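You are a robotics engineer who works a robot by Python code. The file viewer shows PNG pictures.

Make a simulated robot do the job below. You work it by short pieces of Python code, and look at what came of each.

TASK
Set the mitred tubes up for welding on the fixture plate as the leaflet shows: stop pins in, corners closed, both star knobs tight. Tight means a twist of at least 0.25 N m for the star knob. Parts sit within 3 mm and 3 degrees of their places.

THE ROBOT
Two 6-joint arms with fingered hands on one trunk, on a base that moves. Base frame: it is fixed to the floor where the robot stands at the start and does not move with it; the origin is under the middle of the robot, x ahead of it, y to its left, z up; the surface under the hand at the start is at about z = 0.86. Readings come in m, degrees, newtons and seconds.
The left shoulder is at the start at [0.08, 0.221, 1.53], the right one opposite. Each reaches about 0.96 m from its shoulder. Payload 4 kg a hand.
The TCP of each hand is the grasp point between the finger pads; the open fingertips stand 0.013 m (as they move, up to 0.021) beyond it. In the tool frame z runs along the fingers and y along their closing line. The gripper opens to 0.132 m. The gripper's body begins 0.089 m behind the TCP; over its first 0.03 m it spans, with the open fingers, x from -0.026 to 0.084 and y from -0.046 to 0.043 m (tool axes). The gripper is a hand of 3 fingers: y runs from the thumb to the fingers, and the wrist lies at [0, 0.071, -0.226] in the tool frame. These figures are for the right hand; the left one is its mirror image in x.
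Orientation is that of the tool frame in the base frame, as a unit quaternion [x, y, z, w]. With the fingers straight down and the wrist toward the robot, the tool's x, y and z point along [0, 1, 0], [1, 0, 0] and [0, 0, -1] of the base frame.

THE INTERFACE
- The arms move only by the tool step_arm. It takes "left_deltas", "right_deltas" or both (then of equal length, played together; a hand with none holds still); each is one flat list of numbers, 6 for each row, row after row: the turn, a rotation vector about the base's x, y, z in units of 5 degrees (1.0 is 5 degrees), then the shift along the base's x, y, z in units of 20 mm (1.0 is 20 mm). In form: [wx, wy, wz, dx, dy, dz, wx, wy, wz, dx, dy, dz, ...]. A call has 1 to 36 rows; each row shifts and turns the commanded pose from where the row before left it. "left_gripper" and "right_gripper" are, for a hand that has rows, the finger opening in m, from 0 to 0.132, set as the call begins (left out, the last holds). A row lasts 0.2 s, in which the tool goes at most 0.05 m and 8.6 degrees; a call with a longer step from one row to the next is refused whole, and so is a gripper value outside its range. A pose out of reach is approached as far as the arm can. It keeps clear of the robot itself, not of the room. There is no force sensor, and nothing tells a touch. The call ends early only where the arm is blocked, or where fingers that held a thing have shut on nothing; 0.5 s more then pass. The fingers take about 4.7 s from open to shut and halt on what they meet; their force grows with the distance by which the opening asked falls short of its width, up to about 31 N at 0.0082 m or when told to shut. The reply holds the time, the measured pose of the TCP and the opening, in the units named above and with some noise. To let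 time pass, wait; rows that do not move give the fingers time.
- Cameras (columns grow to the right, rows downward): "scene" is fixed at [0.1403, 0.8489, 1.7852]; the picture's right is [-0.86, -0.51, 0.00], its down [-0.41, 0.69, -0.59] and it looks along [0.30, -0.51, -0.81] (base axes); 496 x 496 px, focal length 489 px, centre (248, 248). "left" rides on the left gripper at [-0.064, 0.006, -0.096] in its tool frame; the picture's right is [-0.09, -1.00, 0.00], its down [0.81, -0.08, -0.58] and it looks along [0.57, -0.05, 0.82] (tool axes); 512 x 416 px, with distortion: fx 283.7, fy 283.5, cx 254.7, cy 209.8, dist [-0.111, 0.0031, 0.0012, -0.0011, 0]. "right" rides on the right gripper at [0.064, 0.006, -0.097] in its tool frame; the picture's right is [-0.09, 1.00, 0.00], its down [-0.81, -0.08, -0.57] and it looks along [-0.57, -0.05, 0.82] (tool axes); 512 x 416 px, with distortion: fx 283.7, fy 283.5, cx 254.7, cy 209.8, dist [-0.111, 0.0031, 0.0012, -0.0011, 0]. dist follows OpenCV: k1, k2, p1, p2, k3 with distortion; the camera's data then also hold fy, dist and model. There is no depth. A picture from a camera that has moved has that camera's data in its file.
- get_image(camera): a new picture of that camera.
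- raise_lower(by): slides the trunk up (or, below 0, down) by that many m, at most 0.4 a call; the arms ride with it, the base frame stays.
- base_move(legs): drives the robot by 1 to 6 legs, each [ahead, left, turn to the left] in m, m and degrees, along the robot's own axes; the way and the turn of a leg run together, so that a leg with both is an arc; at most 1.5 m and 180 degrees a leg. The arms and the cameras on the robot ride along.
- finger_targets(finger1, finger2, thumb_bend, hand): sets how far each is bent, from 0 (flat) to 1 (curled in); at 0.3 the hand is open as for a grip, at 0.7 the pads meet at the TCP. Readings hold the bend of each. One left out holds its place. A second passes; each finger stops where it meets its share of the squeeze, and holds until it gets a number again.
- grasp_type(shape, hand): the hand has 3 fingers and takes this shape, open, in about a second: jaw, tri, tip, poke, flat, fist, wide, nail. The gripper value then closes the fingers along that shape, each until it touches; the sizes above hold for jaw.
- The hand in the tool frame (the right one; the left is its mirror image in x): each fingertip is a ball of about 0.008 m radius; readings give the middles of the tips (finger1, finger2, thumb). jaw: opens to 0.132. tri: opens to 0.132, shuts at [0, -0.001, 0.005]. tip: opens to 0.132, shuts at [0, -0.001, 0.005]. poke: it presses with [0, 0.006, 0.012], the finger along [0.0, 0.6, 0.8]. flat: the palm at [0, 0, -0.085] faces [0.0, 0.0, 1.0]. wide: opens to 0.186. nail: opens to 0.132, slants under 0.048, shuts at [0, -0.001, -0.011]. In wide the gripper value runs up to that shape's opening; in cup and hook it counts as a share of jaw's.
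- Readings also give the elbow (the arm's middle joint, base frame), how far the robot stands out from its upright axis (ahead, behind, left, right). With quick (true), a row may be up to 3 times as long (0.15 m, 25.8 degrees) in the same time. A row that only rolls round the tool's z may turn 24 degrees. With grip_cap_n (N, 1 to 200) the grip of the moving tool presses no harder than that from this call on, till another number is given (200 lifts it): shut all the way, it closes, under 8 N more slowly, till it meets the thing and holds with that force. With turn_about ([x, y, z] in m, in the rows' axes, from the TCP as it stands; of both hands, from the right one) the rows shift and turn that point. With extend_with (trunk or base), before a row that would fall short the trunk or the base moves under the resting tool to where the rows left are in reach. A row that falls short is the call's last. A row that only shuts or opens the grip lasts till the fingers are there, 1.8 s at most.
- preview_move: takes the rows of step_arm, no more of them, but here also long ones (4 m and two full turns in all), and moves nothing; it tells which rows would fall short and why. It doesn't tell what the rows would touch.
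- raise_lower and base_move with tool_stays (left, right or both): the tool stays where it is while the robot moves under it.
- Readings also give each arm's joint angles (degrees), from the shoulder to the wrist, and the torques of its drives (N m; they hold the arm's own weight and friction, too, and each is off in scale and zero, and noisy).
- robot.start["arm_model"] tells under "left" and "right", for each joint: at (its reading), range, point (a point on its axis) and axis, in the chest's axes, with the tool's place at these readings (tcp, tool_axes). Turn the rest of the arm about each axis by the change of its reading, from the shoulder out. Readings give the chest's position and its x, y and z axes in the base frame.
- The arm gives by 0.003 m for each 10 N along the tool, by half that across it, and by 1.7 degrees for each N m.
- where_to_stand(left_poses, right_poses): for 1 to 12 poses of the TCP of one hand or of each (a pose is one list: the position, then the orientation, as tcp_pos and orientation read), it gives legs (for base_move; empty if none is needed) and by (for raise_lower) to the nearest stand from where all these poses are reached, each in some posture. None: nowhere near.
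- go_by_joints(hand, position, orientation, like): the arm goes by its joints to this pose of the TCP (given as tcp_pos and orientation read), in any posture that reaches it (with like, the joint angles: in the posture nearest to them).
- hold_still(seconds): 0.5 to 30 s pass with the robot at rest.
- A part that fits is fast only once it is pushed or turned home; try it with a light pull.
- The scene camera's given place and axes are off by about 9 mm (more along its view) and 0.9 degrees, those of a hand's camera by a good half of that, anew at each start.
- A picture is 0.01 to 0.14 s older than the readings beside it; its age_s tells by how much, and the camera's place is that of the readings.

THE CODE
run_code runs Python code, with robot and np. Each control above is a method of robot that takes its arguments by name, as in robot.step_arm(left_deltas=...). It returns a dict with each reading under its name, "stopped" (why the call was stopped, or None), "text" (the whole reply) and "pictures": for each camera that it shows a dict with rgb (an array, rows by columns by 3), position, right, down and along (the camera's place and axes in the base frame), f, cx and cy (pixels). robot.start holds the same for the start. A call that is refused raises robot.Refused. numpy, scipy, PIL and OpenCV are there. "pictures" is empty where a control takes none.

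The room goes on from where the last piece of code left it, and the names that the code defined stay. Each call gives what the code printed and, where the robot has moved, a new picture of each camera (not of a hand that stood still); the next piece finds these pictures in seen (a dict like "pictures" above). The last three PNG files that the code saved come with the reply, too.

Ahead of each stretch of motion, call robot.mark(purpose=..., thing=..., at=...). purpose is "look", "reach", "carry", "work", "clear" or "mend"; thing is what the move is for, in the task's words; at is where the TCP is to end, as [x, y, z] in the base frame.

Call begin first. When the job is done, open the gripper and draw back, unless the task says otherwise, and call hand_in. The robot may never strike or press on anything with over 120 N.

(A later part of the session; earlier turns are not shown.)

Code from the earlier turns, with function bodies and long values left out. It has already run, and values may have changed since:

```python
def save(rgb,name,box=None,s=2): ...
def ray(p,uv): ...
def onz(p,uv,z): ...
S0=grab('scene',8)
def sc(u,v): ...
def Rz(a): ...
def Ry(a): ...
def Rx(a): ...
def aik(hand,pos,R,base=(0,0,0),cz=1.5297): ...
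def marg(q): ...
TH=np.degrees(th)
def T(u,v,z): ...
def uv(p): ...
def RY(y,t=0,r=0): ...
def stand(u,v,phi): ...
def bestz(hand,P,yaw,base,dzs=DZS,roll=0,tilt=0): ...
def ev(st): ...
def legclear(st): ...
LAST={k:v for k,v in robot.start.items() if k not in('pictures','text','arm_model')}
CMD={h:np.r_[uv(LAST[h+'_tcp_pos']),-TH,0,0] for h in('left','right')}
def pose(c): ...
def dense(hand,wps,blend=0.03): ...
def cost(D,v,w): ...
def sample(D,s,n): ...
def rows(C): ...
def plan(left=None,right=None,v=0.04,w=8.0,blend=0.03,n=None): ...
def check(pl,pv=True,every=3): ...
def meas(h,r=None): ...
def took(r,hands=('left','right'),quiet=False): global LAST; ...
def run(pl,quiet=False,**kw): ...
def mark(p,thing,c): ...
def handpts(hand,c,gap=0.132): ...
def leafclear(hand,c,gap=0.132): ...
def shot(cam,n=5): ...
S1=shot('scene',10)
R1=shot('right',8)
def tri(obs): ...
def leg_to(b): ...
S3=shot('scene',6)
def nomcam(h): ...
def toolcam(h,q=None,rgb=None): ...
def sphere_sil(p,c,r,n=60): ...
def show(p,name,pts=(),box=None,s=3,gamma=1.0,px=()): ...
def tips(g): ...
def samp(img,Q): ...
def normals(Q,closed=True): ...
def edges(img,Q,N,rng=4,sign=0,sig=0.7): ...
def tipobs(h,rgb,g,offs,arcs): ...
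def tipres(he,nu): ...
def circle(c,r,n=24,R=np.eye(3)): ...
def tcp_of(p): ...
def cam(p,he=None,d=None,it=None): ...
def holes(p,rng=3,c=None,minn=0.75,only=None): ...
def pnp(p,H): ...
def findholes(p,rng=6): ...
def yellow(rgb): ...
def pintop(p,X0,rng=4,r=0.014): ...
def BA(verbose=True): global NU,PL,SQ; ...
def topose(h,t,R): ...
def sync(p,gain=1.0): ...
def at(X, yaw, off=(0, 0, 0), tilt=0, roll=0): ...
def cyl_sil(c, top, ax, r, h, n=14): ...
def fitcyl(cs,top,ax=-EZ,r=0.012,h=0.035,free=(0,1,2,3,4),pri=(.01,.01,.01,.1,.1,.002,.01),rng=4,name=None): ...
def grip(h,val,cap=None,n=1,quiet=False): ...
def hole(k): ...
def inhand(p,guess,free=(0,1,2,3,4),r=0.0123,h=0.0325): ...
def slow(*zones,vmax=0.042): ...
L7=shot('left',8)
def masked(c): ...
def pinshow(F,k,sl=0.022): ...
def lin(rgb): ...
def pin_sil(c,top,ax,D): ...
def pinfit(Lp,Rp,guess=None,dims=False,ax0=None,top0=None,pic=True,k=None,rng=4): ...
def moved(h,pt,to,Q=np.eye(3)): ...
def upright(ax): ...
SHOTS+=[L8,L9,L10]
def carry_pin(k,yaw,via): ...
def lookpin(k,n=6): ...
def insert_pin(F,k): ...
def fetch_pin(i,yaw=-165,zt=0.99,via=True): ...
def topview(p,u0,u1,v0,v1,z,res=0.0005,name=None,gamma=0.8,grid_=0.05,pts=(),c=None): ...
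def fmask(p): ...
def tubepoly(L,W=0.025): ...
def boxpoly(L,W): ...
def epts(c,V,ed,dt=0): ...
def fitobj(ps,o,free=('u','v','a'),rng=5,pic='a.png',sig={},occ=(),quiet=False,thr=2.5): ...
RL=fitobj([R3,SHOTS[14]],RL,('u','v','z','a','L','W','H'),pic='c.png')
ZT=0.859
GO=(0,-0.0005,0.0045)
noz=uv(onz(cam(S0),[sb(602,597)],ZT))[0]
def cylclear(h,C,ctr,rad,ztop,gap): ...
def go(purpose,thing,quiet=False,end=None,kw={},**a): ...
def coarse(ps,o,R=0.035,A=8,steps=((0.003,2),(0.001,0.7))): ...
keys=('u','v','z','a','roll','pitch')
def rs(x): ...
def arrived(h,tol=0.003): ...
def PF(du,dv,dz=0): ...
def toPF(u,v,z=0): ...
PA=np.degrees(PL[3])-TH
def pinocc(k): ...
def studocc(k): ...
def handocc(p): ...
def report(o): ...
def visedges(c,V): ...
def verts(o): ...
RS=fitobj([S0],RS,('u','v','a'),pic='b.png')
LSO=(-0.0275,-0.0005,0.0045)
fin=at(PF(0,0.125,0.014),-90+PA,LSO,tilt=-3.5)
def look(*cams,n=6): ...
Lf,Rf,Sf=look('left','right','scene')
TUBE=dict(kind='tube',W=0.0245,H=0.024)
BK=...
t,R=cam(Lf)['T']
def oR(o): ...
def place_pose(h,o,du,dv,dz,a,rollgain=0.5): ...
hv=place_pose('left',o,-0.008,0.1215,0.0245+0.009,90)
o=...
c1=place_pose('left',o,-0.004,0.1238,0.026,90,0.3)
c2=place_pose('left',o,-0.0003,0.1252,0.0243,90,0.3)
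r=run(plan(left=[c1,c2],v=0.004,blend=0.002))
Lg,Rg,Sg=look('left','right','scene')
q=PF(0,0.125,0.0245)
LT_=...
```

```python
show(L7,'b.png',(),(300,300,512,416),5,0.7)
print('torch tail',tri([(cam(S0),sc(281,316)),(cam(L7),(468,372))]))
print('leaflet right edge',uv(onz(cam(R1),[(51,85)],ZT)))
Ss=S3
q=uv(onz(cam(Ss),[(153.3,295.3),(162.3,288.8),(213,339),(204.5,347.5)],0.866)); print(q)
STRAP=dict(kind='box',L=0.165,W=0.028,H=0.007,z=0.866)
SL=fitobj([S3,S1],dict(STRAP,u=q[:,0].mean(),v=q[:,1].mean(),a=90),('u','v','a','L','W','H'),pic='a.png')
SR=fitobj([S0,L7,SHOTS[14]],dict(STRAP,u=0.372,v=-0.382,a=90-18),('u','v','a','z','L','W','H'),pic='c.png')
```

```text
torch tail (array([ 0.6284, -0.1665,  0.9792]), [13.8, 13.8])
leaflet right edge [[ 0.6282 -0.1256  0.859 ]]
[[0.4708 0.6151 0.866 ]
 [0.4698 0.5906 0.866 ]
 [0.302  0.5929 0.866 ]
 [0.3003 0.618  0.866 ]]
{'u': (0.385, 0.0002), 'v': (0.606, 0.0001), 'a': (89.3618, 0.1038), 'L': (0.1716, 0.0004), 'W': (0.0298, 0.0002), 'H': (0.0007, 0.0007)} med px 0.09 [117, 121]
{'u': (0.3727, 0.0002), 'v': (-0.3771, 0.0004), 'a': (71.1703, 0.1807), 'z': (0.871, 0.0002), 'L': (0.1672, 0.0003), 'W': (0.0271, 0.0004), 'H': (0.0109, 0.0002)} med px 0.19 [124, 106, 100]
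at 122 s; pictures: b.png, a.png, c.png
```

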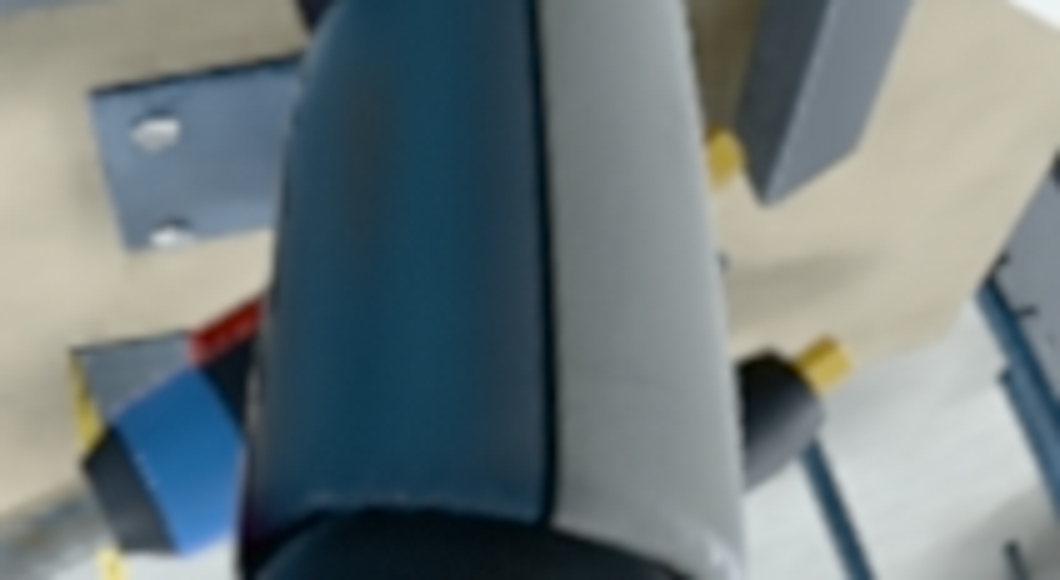

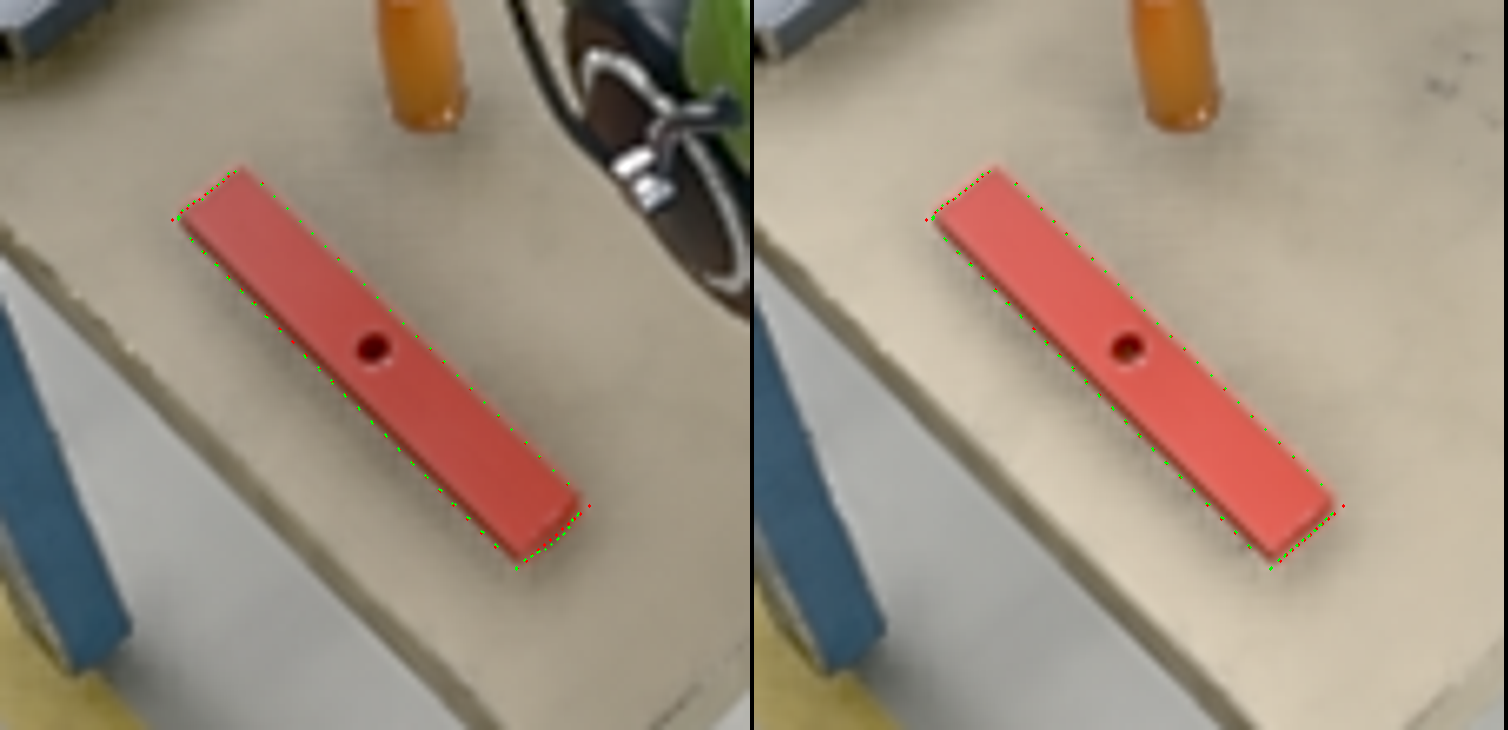

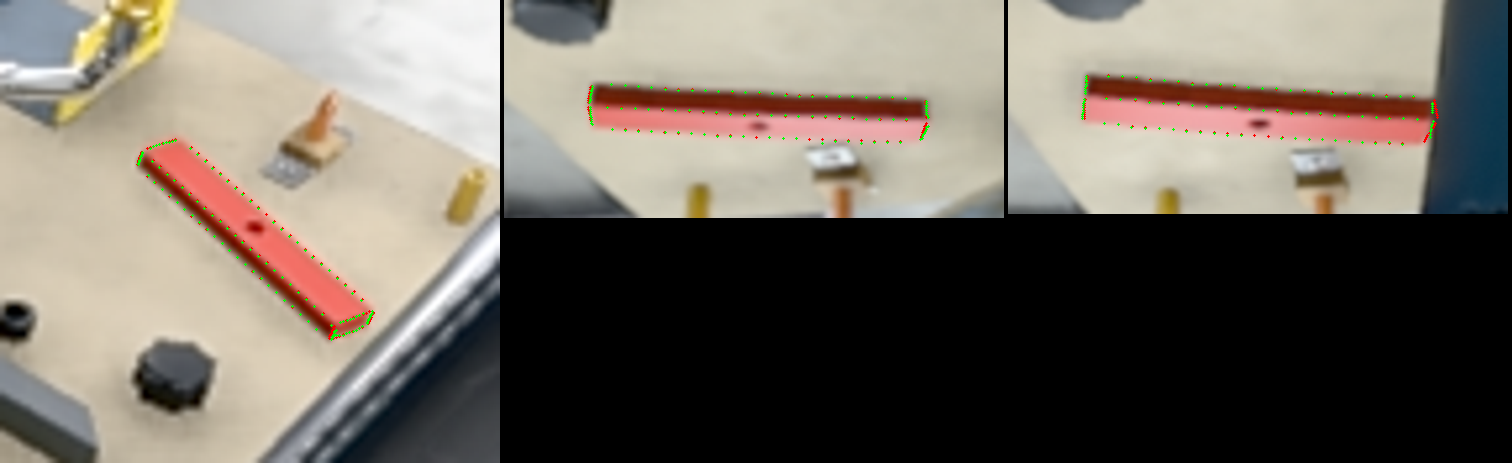

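```python
tail,e=tri([(cam(S0),sc(281,316)),(cam(L7),(447,331))]); print('tail',tail,e)
RS=fitobj([S0,L7],dict(RS,a=180.4),('u','v','a'),pic='b.png',sig=dict(a=0.3))
def onv(p,q,v):
    d=uv(ray(p,[q])[0]); o_=uv(p['position']); return o_+d*(v-o_[1])/d[1]
TORCH=[(onv(cam(S0),sc(*q),-0.272),r_) for q,r_ in (((281,316),.008),((310,318),.019),((385,330),.027),((500,345),.023),((535,348),.012),((635,353),.011),((685,290),.014),((697,240),.008))]
print(TORCH)
def torchclear(h,c,gap):
    X,r_=handpts(h,c,gap); o=[]
    for (a,ra),(b,rb) in zip(TORCH[:-1],TORCH[1:]):
        for t in np.linspace(0,1,6): o.append((np.linalg.norm(X-(a+(b-a)*t),axis=1)-r_-(ra+(rb-ra)*t)).min())
    return min(o)
def handpts(hand,c,gap=0.132):
    s=1 if hand=='right' else -1; g=gap/2+0.008; k1=np.interp(gap,[0.017,0.132],[0.036,0.08]); k2=np.interp(gap,[0.017,0.132],[0.05,0.07])
    Pts=[(0.012,g,0.005,.008),(-0.012,g,0.005,.008),(0,-g,0.005,.008),(0.012,k1,-0.018,.012),(-0.012,k1,-0.018,.012),(0,-k1,-0.018,.012),(0.012,k2,-0.045,.014),(-0.012,k2,-0.045,.014),(0,-k2,-0.045,.014),(0,0.005,-0.125,0.05),(0,0.035,-0.175,0.05),(s*0.068,0.006,-0.105,0.022),(0,0.07,-0.226,0.07)]
    Pts=np.array(Pts); p,R=pose(c); return uv(p+Pts[:,:3]@R.T),Pts[:,3]
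LB=np.array([0.628,0.294,0.859]); LT=LB+[0.1505,0,0.2626]
for rl in (-3,-6,-10):
    g=at([RS['u'],RS['v']+0.037,0.873],RS['a']-360,GO,tilt=-3.5,roll=rl)
    print(rl,np.round(aik('right',*pose(g),LAST['robot x, y, heading'],1.562)),leafclear('right',g,0.05),torchclear('right',g,0.05),np.round(aik('right',*pose(at(PF(-0.037,-0.125,0.014),-90,GO,-3.5,rl)),LAST['robot x, y, heading'],1.562)),np.round(aik('right',*pose(at(PF(-0.037,-0.125,0.08),-90,GO,-3.5,rl)),LAST['robot x, y, heading'],1.562)))
g=at([RS['u'],RS['v']+0.037,0.873],RS['a']-360,GO,tilt=-3.5,roll=-7); hv=g+[0,0,0.05,0,0,0]
s0=CMD['left'].copy(); lp=np.array([SL['u'],SL['v'],0.985,SL['a']-180,-3.5,5])
args=dict(right=[np.r_[0.70,g[1],1.01,g[3:]],hv],left=[np.r_[s0[:2],0.995],lp],v=slow((s0,0.01,0.014),(hv,0,0.015),vmax=0.035),blend=0.035)
pl=plan(**args); check(pl); print(min(leafclear('right',c,0.1) for c in pl['right']),min(torchclear('right',c,0.1) for c in pl['right']),cylclear('left',pl['left'],noz,0.014,0.94,0.05))
```

```text
tail [ 0.6847 -0.2712  0.8928] [1.7, 1.7]
{'u': (0.7194, 0.0002), 'v': (-0.2384, 0.0005), 'a': (180.9099, 0.2293)} med px 0.28 [81, 71]
[(array([ 0.6838, -0.272 ,  0.8912]), 0.008), (array([ 0.6628, -0.272 ,  0.9   ]), 0.019), (array([ 0.6096, -0.272 ,  0.9178]), 0.027), (array([ 0.5334, -0.272 ,  0.9454]), 0.023), (array([ 0.5116, -0.272 ,  0.9543]), 0.012), (array([ 0.4525, -0.272 ,  0.9805]), 0.011), (array([ 0.4359, -0.272 ,  1.0274]), 0.014), (array([ 0.438 , -0.272 ,  1.0558]), 0.008)]
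-3 [ 23.  29.   0.  43.  15. -37. 160.] 0.03277190165215313 0.026334053555287076 [ -0. -20.   0. 110.  36. -84. 102.] [ -0. -20.   0. 121.  36. -93. 109.]
-6 [ 24.  30.   0.  41.  20. -37. 157.] 0.03952132393831288 0.02374690444295601 [  0. -18.   0. 108.  37. -87. 104.] [  0. -18.   0. 119.  37. -96. 110.]
-10 [ 26.  31.   0.  38.  27. -38. 153.] 0.04849136321317822 0.020299557092896034 [  1. -16.   0. 106.  38. -91. 106.] [  1. -16.   0. 117.  38. -99. 113.]
left 15 rows; margins [12, 11, 9, 7, 4, 7, 10, 14, 18, 22, 25, 29, 31, 33, 35, 36] end q [  25.    2.    0.   99.  -27.  -75. -125.]
right 15 rows; margins [14, 15, 17, 21, 21, 18, 16, 13, 11, 8, 6, 6, 7, 8, 9, 10] end q [ 24.  26.   0.  57.  18. -48. 162.]
every row is in reach
left fingertips at the last pose, as now bent (base frame): [[0.504, 0.485, 0.98], [0.527, 0.479, 0.983], [0.524, 0.516, 0.981]]
right fingertips at the last pose, as now bent (base frame): [[0.576, -0.359, 0.927], [0.581, -0.336, 0.93], [0.723, -0.381, 0.92]]
0.04226116963117692 0.023086218368870287 0.045
at 122 s; pictures: scene, b.png
```

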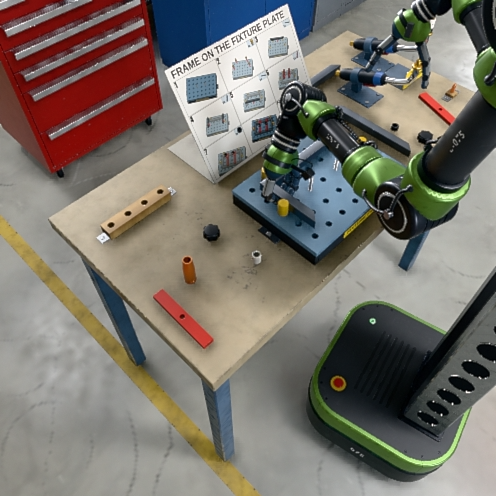

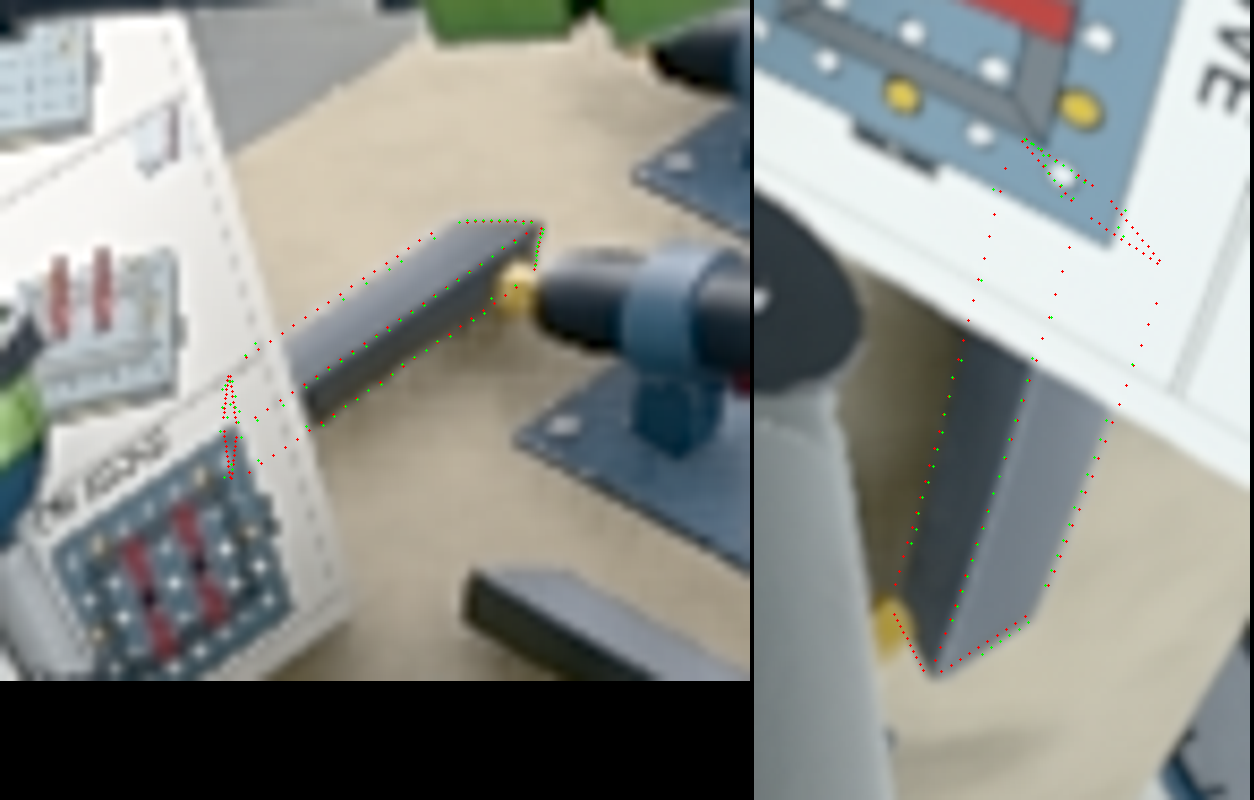

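```python
sync(Rg,0.7)
g=at([RS['u'],RS['v']+0.037,0.873],180.5-360,GO,tilt=-3.5,roll=-4); hv=g+[0,0,0.05,0,0,0]
args=dict(right=[np.r_[0.56,-0.172,1.035,-168,-2,-9],np.r_[0.71,g[1],1.0,g[3:]],hv],left=[np.r_[s0[:2],0.995],lp],v=slow((s0,0.01,0.014),(hv,0,0.015),vmax=0.032),blend=0.04)
pl=plan(**args); print(min(leafclear('right',c,0.1) for c in pl['right']),min(torchclear('right',c,0.1) for c in pl['right']))
mark('clear','short mitred tube',s0+[0,0,0.06,0,0,0]); grip('left',0.037,quiet=True)
r=go('reach','short mitred tube',end=g,kw=dict(right_gripper=0.05,left_gripper=0.05),**args)
Ra=shot('right',6); Sh,=look('scene'); Lh=shot('left',6)
RS.update(W=0.0245,L=0.1745,z=0.883)
RS2=fitobj([Ra],RS,('u','v','a'),thr=1.5,rng=6)
```

```text
sync right [-0.1  1.2  0.6] [ 0.03 -0.32 -0.2 ]
0.03569167566945898 0.03287386923778651
left 16 rows; margins [12, 11, 10, 7, 4, 7, 10, 13, 16, 20, 23, 27, 30, 32, 33, 35, 36] end q [  25.    2.    0.   99.  -27.  -75. -124.]
right 16 rows; margins [14, 15, 16, 19, 19, 16, 14, 12, 10, 9, 7, 6, 5, 5, 6, 7, 7] end q [ 23.  25.   0.  57.  13. -48. 164.]
t127.5 left [  0.3867   0.6082   0.9838 -90.4328  -3.3046   5.034 ] err mm [ 1.7  2.2 -1.2] deg [0.21 0.2  0.03] gap 0.0499 chest z 1.5624
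t127.5 right [   0.7172   -0.2012    0.929  -179.5472   -3.5489   -3.8314] err mm [-2.   0.5  1.5] deg [-0.05 -0.05  0.17] gap 0.05 chest z 1.5624
scene 11 holes; pnp corr mrad/mm [ 0.1  0.2  0.2 -0.2  0.3  0.5] rms 0.07
{'u': (0.7176, 0.0001), 'v': (-0.2407, 0.0002), 'a': (181.5157, 0.1163)} med px 0.19 [36]
at 127 s; pictures: scene, right, left, a.png
```

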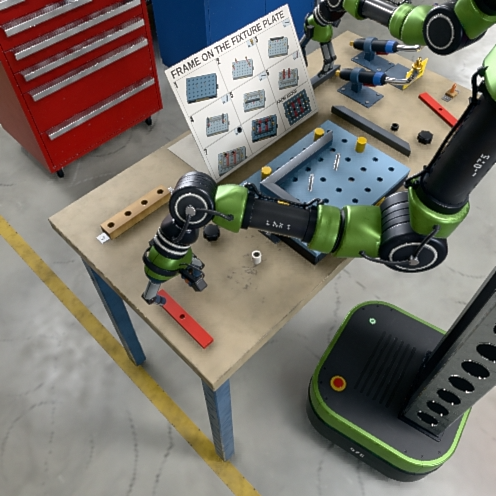

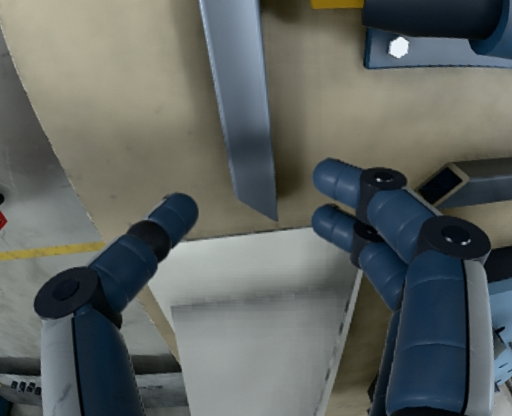

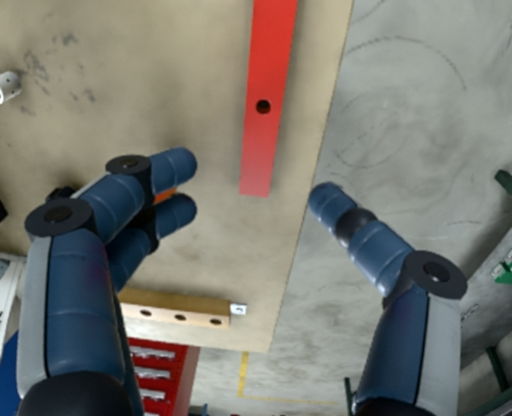

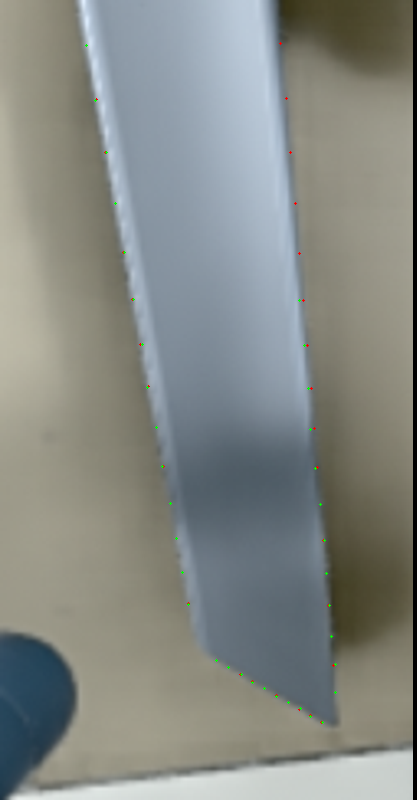

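```python
sync(Ra,0.6)
g=at([RS2['u']-0.0008,RS2['v']+0.039,0.873],181.2-360,GO,tilt=-3.5,roll=-4)
r=go('reach','short mitred tube',right=[g+[0,0,0.025,0,0,0],g],v=0.012,blend=0.012)
Ra=shot('right',5); o=fitobj([Ra],RS2,('u','v','a'),pic=None,thr=1.5)
if arrived('right') and abs(o['u']-RS2['u'])<0.002:
    r=grip('right',0.0,200); Rb=shot('right',5); o=fitobj([Rb],RS2,('u','v','a'),thr=1.5)
```

```text
sync right [-1.2  0.9  0.8] [-0.06 -0.06  0.14]
right 6 rows; margins [7, 7, 8, 10, 11, 11, 10] end q [ 23.  28.   0.  43.  17. -37. 159.]
t129.0 right [   0.716    -0.2004    0.8781 -179.1304   -3.6949   -3.825 ] err mm [-0.6  1.6  0.6] deg [-0.33 -0.19  0.17] gap 0.05 chest z 1.5624
{'u': (0.7189, 0.0), 'v': (-0.2383, 0.0002), 'a': (181.4003, 0.0924)} med px 0.2 [34]
t131.8 right [   0.7165   -0.2014    0.8782 -179.1299   -3.6235   -3.9146] err mm [-0.1  0.6  0.7] deg [-0.33 -0.12  0.09] gap 0.0247 chest z 1.5624
[[0.0118, 0.0182, 0.0044], [-0.0123, 0.0179, 0.004], [-0.0001, -0.019, 0.0024]] [0.64, 0.64, 0.63] [1.43, 16.49, -3.71, 7.09, 0.54, 0.77, -0.07]
{'u': (0.7174, 0.0001), 'v': (-0.238, 0.0003), 'a': (181.6236, 0.1214)} med px 0.29 [29]
at 132 s; pictures: scene, right, a.png
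```

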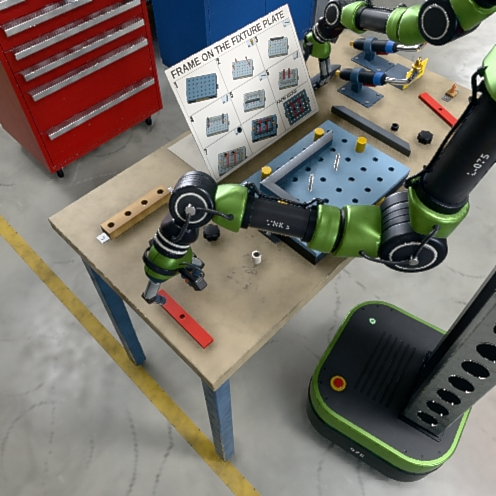

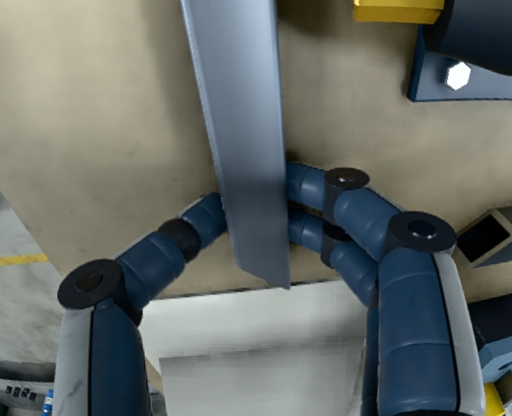

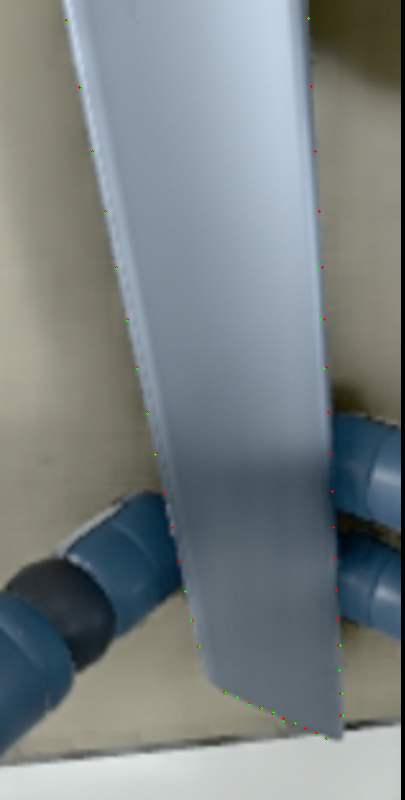

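```python
sync(Rb,0.6)
RSO=(0.0375,-0.0005,0.0045-0.0375*np.tan(np.radians(4)))
t,R=cam(Rb)['T']; RSO=R.T@(T(o['u'],o['v'],0.873)-t); print(RSO)
held=(verts(o)[:8]-t)@R; held=np.array([a+(b-a)*s_ for a,b in((held[0],held[1]),(held[3],held[2]),(held[4],held[5]),(held[7],held[6])) for s_ in np.linspace(0,1,12)])
_hp=handpts
def with_held(held):
    def f(h,c,gap=0.132):
        X,r_=_hp(h,c,gap); p,R=pose(c); return np.r_[X,uv(p+held@R.T)],np.r_[r_,np.zeros(len(held))]
    return f
s0=CMD['right'].copy()
fin=at(PF(0,-0.125,0.014),-90+PA,RSO,tilt=-3.5,roll=-4)
hv=fin+[-0.008,0.004,0.02,0,0,0]
args=dict(right=[np.r_[s0[0]+0.002,s0[1],1.005],np.r_[0.60,-0.145,1.015,-160],np.r_[hv[:2],0.995,hv[3:]],hv],v=slow((s0,0.0,0.01),(hv,0.01,0.009),vmax=0.033),blend=[0.04,0.06,0.025])
pl=plan(**args); handpts=with_held(held)
a_=[round(leafclear('right',c,0.025),3) for c in pl['right']]; b_=[round(torchclear('right',c,0.025),3) for c in pl['right']]; handpts=_hp; print(np.array(a_),np.array(b_))
if min(a_)>0.02 and min(b_[6:])>0.02:
    r=go('carry','short mitred tube',end=fin,**args)
    Ri,Si=look('right','scene')
    q=PF(-0.008,-0.121,0.043)
    o=fitobj([Ri,Si],dict(TUBE,L=0.1745,u=q[0],v=q[1],z=q[2],a=-90+PA,pitch=-2),keys,rng=5,thr=1.5,occ=[handocc(Ri)] if 0 else ()); report(o)
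```

```text
sync right [0.5 0.3 0.2] [-0.28 -0.13  0.11]
[ 0.0365 -0.      0.0023]
[0.035 0.035 0.034 0.035 0.032 0.025 0.024 0.034 0.035 0.054 0.08  0.097 0.095 0.102 0.111 0.123 0.138 0.155 0.17  0.164 0.158 0.154 0.152] [0.017 0.016 0.017 0.017 0.035 0.058 0.072 0.067 0.061 0.056 0.055 0.06  0.072 0.091 0.114 0.141 0.158 0.177 0.193 0.185 0.179 0.175 0.173]
right 22 rows; margins [10, 11, 10, 9, 7, 5, 7, 11, 14, 18, 23, 29, 26, 23, 20, 18, 16, 15, 14, 17, 19, 21, 21] end q [ -2. -21.   0. 113.  36. -87. 105.]
t137.2 right [  0.3688  -0.001    0.9481 -89.6934  -3.384   -4.2192] err mm [-0.5  1.4  0.2] deg [-0.13  0.12 -0.22] gap 0.0237 chest z 1.5625
right 3 holes; pnp corr mrad/mm [-1.2 -0.2  0.3  0.2  0.  -0.2] rms 0.01
scene 7 holes; pnp corr mrad/mm [ 0.2  0.3  0.2  0.1 -0.2  0.2] rms 0.06
{'u': (0.4093, 0.0002), 'v': (-0.0014, 0.0001), 'z': (0.9516, 0.0002), 'a': (-88.9356, 0.0964), 'roll': (-2.3276, 0.9342), 'pitch': (-4.839, 0.2027)} med px 0.15 [27, 109]
plate frame mm [  -4.3 -120.    42.5] a -89.37 pitch -4.84 roll -2.33
at 137 s; pictures: scene, right, a.png
```

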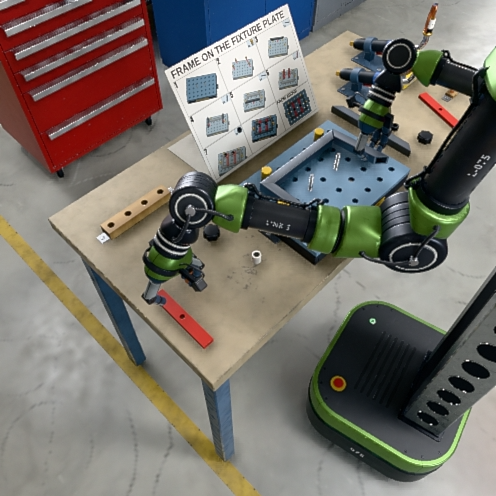

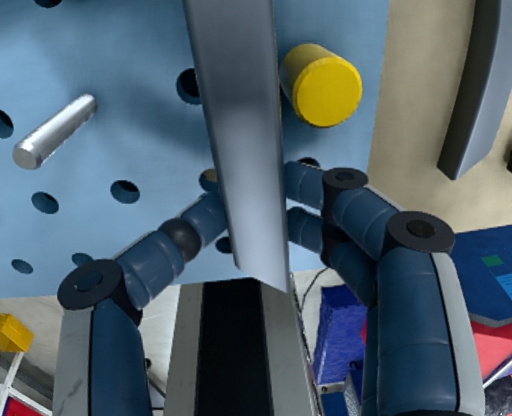

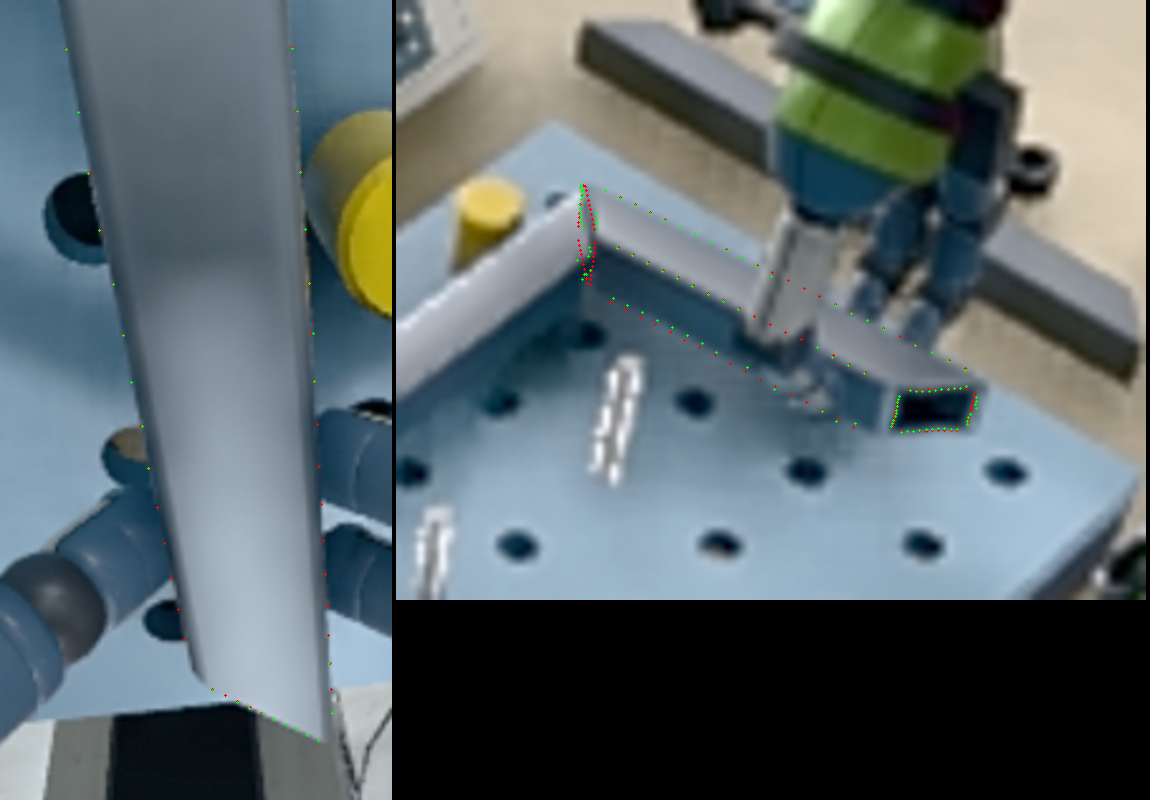

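```python
c1=place_pose('right',o,-0.0055,-0.1235,0.036,-90,0.3); c2=place_pose('right',o,-0.003,-0.1248,0.0252,-90,0.3); print(c1,c2)
r=run(plan(right=[c1,c2],v=0.005,w=2,blend=0.003)); print(r['right_joint torques'])
Ri,Si=look('right','scene')
q=PF(-0.003,-0.1248,0.025)
o=fitobj([Ri,Si],dict(TUBE,L=0.1745,u=q[0],v=q[1],z=q[2],a=-90+PA),keys,rng=4,thr=1.5,occ=[pinocc((2,6))] if 0 else ()); report(o)
save(Si['rgb'],'b.png',(250,115,410,215),8)
```

```text
[  0.3686  -0.0056   0.9381 -90.4854  -4.1327   0.8587] [  0.3711  -0.0069   0.9273 -90.4854  -4.1327   0.8587]
t138.9 right [  0.3717  -0.0047   0.9274 -90.0617  -3.8694   0.4688] err mm [0.6 2.2 0.1] deg [ 0.42  0.26 -0.39] gap 0.0237 chest z 1.5625
[0.74, 1.06, -2.5, 6.2, 1.13, 0.48, -0.5]
right 5 holes; pnp corr mrad/mm [ 1.6  0.7  0.4 -0.4 -1.1 -0.7] rms 0.03
scene 7 holes; pnp corr mrad/mm [ 0.2  0.2 -0.1  0.2  0.1  0.4] rms 0.06
{'u': (0.411, 0.0002), 'v': (-0.006, 0.0001), 'z': (0.9339, 0.0002), 'a': (-89.1006, 0.0824), 'roll': (-3.1371, 0.95), 'pitch': (-0.1505, 0.2032)} med px 0.13 [30, 100]
plate frame mm [  -2.7 -124.5   24.7] a -89.54 pitch -0.15 roll -3.14
at 139 s; pictures: scene, right, a.png, b.png
```

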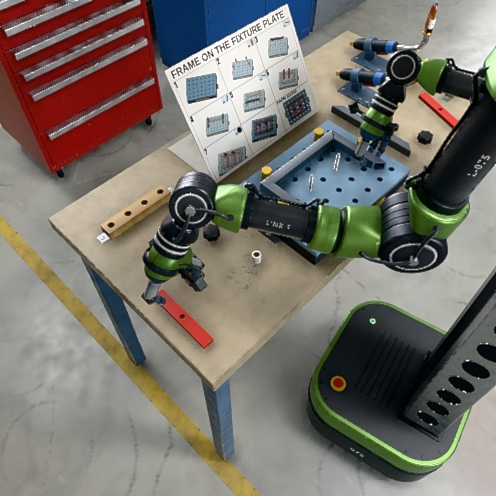

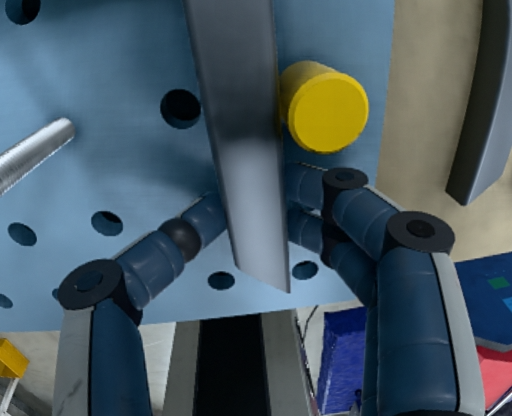

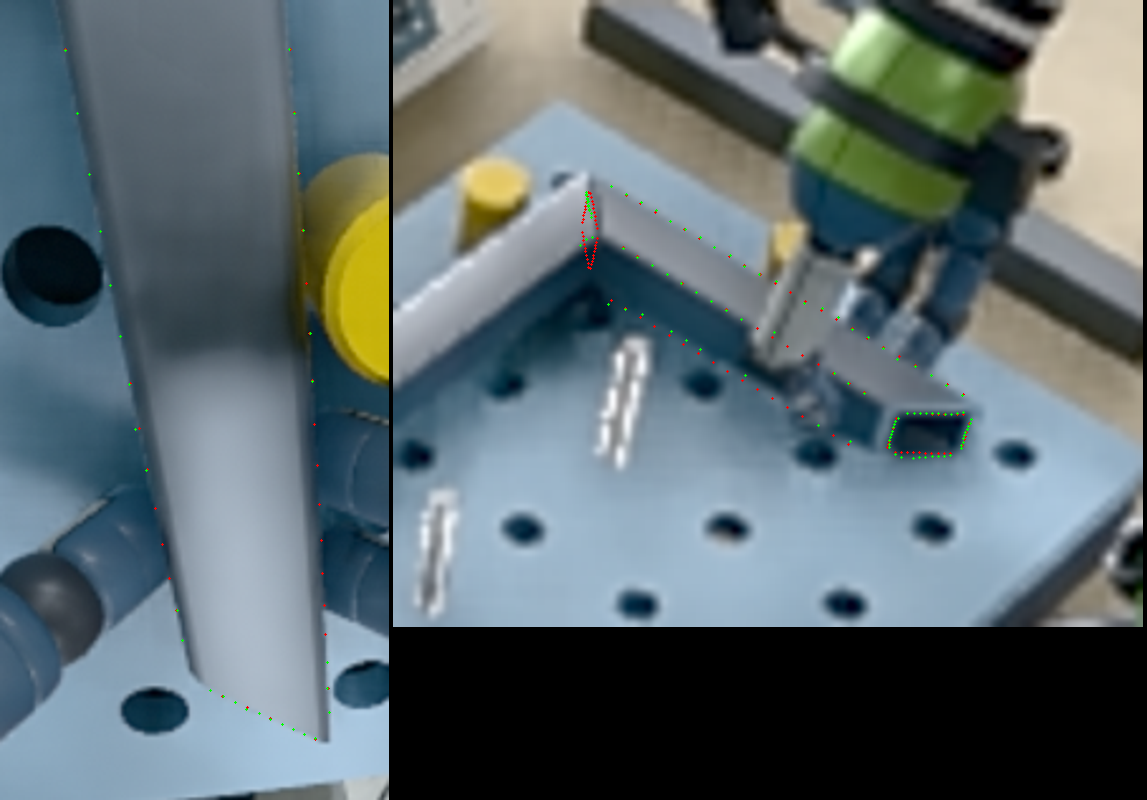

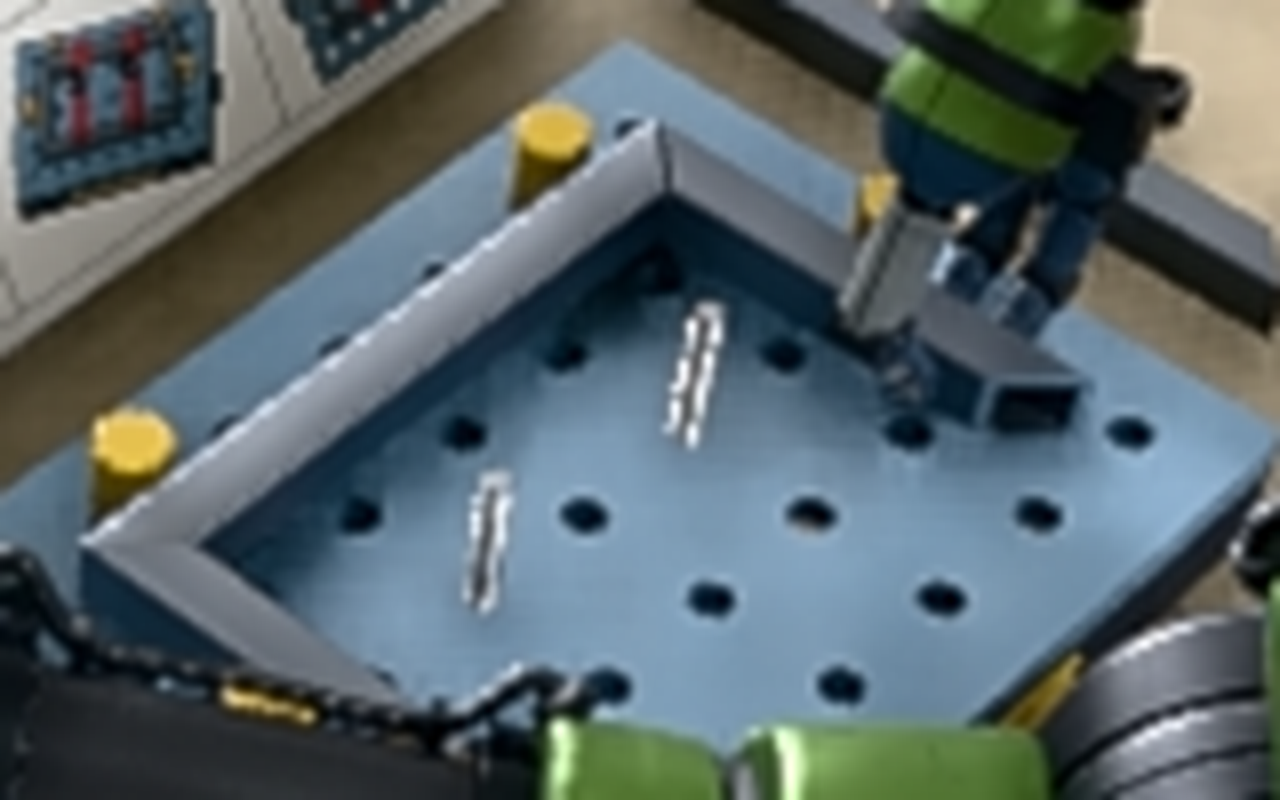

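```python
r=run(plan(right=[CMD['right']+[0.0024,-0.0002,-0.0003,-0.35,0,0]],v=0.002)); print(r['right_joint torques'])
Ri,Si=look('right','scene')
q=PF(-0.0005,-0.1248,0.0245)
RT_=fitobj([Ri,Si],dict(TUBE,L=0.1745,u=q[0],v=q[1],z=q[2],a=-90+PA),keys,rng=3,thr=1.5,pic=None); report(RT_)
save(Si['rgb'],'b.png',(250,115,410,215),8)
RL=fitobj([Rg],dict(RL,W=0.0245,H=0.024,z=0.883,L=0.2745),('u','v','a'),pic=None)
g=at([RL['u'],RL['v'],0.873],RL['a'],GO,tilt=-3.5); hv=g+[0,0,0.05,0,0,0]
s0=CMD['right'].copy()
def mk(tl,u,z,tl2): return dict(right=[np.r_[s0[:2],0.985,-88],np.r_[(u+s0[0])/2+0.015,-0.03,z,-50,tl2,0],np.r_[u,-0.075,z,0,tl,0],np.r_[(u+g[0])/2,-0.12,z-0.01,50,tl2,0],np.r_[g[:2],0.96,g[3:]],hv],v=slow((s0,0.01,0.014),(hv,0,0.015),vmax=0.035),blend=[0.02,0.1,0.1,0.1,0.03])
for a_ in [(-20,0.47,1.0,-15),(-30,0.47,1.0,-25),(-30,0.51,1.0,-25),(-35,0.51,1.0,-25),(-25,0.53,1.0,-20),(-40,0.50,1.0,-30)]:
    pl=plan(**mk(*a_)); print(a_); check(pl,False); print(min(leafclear('right',c,0.05) for c in pl['right']),min(torchclear('right',c,0.05) for c in pl['right']),[cylclear('right',pl['right'],hole(k),0.0125,0.943,0.05) for k in((2,6),(0,5))],cylclear('right',pl['right'],hole((2,4)),0.004,0.965,0.05))
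```

```text
t139.6 right [  0.3722  -0.0058   0.9268 -90.5257  -4.3057   0.6549] err mm [-1.3  1.3 -0.2] deg [ 0.31 -0.17 -0.2 ] gap 0.0237 chest z 1.5625
[0.52, 2.08, -4.1, 6.32, 0.94, 0.31, -0.28]
right 5 holes; pnp corr mrad/mm [ 0.8 -0.2  0.1  0.2 -0.8  0.1] rms 0.02
scene 7 holes; pnp corr mrad/mm [ 0.2  0.2 -0.3  0.3  0.3  0.5] rms 0.07
{'u': (0.412, 0.0002), 'v': (-0.0068, 0.0001), 'z': (0.9331, 0.0002), 'a': (-89.5443, 0.0838), 'roll': (-1.4374, 0.8449), 'pitch': (-0.003, 0.1939)} med px 0.16 [30, 107]
plate frame mm [  -1.6 -125.3   23.9] a -89.98 pitch -0.0 roll -1.44
{'u': (0.4611, 0.0002), 'v': (-0.1611, 0.0001), 'a': (90.0414, 0.0672)} med px 0.5 [141]
(-20, 0.47, 1.0, -15)
right 28 rows; margins [23, 22, 20, 16, 14, 15, 10, 5, 2, -1, -4, -6, -8, -9, -10, -10, -10, -10, -9, -7, -5, -3, 0, 3, 7, 12, 18, 21, 22] end q [ 10. -10.   0. 101. -37. -93. -89.]
0.1602099153396132 0.027659433063850013 [np.float64(0.009), np.float64(0.083)] 0.025
(-30, 0.47, 1.0, -25)
right 29 rows; margins [23, 22, 20, 16, 14, 15, 13, 9, 7, 5, 4, 3, 2, 1, 1, 0, 0, 0, 0, 1, 1, 2, 3, 5, 7, 10, 13, 18, 21, 22] end q [ 10. -10.   0. 101. -37. -93. -89.]
0.1602099153396132 0.0276590685321174 [np.float64(0.009), np.float64(0.087)] 0.025
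(-30, 0.51, 1.0, -25)
right 29 rows; margins [23, 22, 20, 16, 14, 16, 12, 9, 6, 4, 3, 2, 1, 0, 0, 0, 0, 0, 0, 0, 1, 2, 3, 4, 7, 10, 13, 18, 21, 22] end q [ 10. -10.   0. 101. -37. -93. -89.]
0.1471597248094842 0.027659090169519368 [np.float64(0.009), np.float64(0.069)] 0.025
(-35, 0.51, 1.0, -25)
right 29 rows; margins [23, 22, 20, 16, 14, 16, 12, 9, 6, 5, 4, 3, 3, 4, 4, 4, 4, 3, 3, 2, 2, 2, 3, 4, 7, 9, 13, 18, 21, 22] end q [ 10. -10.   0. 101. -37. -93. -89.]
0.1486136207369048 0.027659480945092553 [np.float64(0.009), np.float64(0.068)] 0.025
(-25, 0.53, 1.0, -20)
right 29 rows; margins [23, 22, 20, 16, 14, 16, 11, 7, 4, 1, 0, -2, -3, -4, -5, -5, -5, -5, -5, -4, -3, -1, 0, 2, 5, 9, 13, 18, 21, 22] end q [ 10. -10.   0. 101. -37. -93. -89.]
0.13067265085728927 0.027658357253248923 [np.float64(0.009), np.float64(0.062)] 0.025
(-40, 0.5, 1.0, -30)
right 30 rows; margins [23, 22, 20, 16, 14, 16, 13, 11, 9, 8, 7, 8, 8, 9, 10, 11, 11, 10, 9, 8, 7, 6, 6, 6, 7, 8, 11, 14, 18, 21, 22] end q [ 10. -10.   0. 101. -37. -93. -89.]
0.1580359759775713 0.027658687210595945 [np.float64(0.009), np.float64(0.072)] 0.025
at 140 s; pictures: scene, b.png
```

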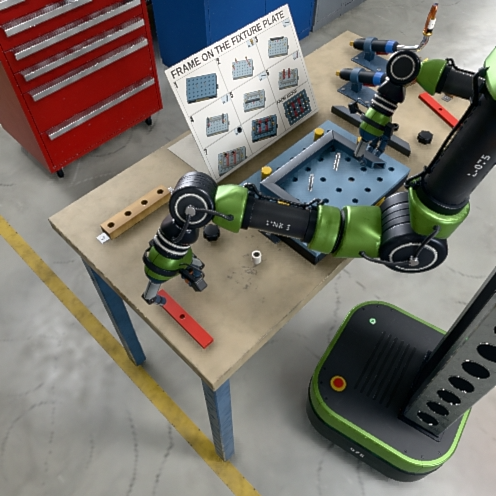

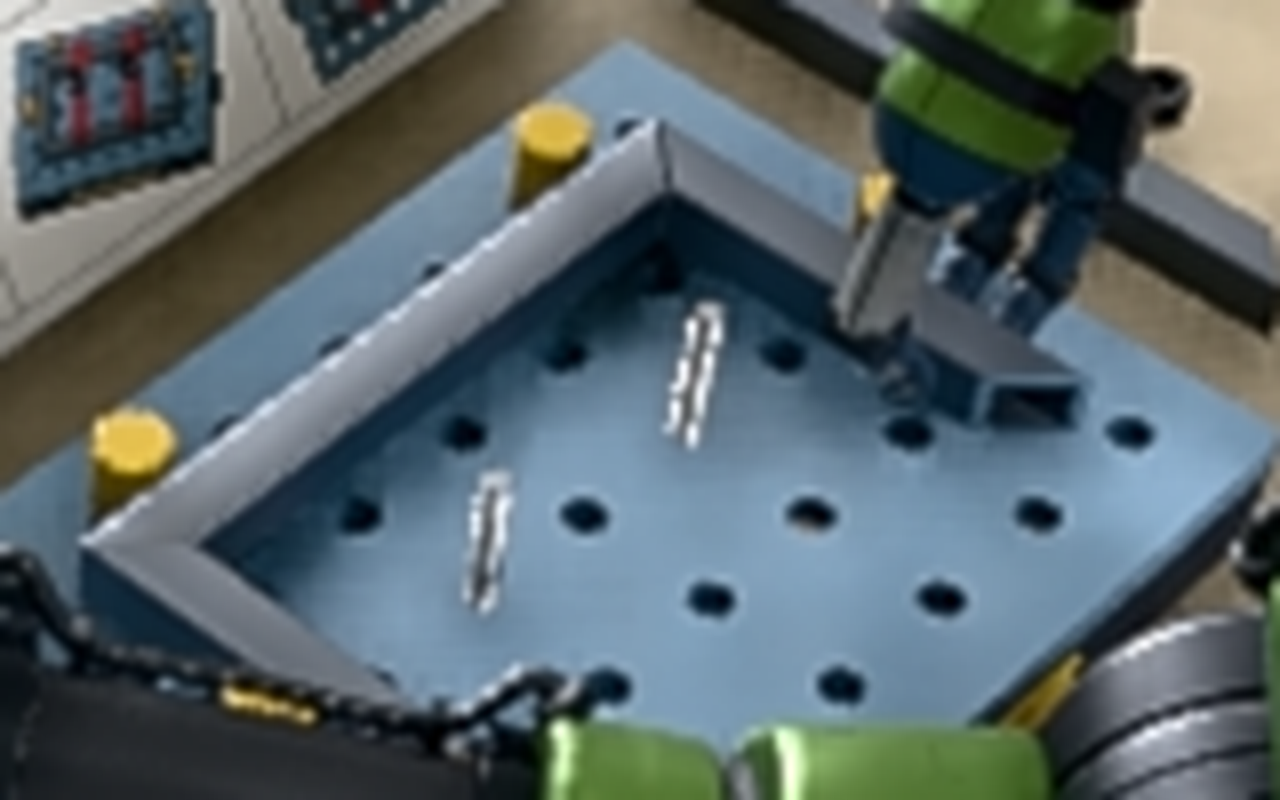

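```python
mark('clear','short mitred tube',s0+[0,0,0.055,0,0,0]); grip('right',0.038,quiet=True)
r=go('reach','long mitred tube',end=g,kw=dict(right_gripper=0.05),**mk(-36,0.48,1.0,-28))
Ra,Si=look('right','scene')
RL2=fitobj([Ra,Si],RL,('u','v','a'),thr=1.5,rng=6)
```

```text
right 30 rows; margins [23, 22, 20, 16, 14, 15, 13, 11, 9, 7, 6, 6, 6, 6, 7, 7, 7, 6, 6, 5, 5, 4, 5, 5, 6, 8, 10, 14, 18, 21, 22] end q [ 10. -10.   0. 101. -37. -93. -89.]
t147.3 right [ 0.4608 -0.1591  0.9283 90.069  -3.5837 -0.0321] err mm [-0.3  1.7  0.8] deg [ 0.03 -0.08 -0.03] gap 0.0504 chest z 1.5625
scene 8 holes; pnp corr mrad/mm [ 0.   0.  -0.8  0.5  0.8  0.7] rms 0.07
{'u': (0.4627, 0.0003), 'v': (-0.162, 0.0001), 'a': (89.6215, 0.067)} med px 0.27 [53, 124]
at 147 s; pictures: scene, right, a.png
```

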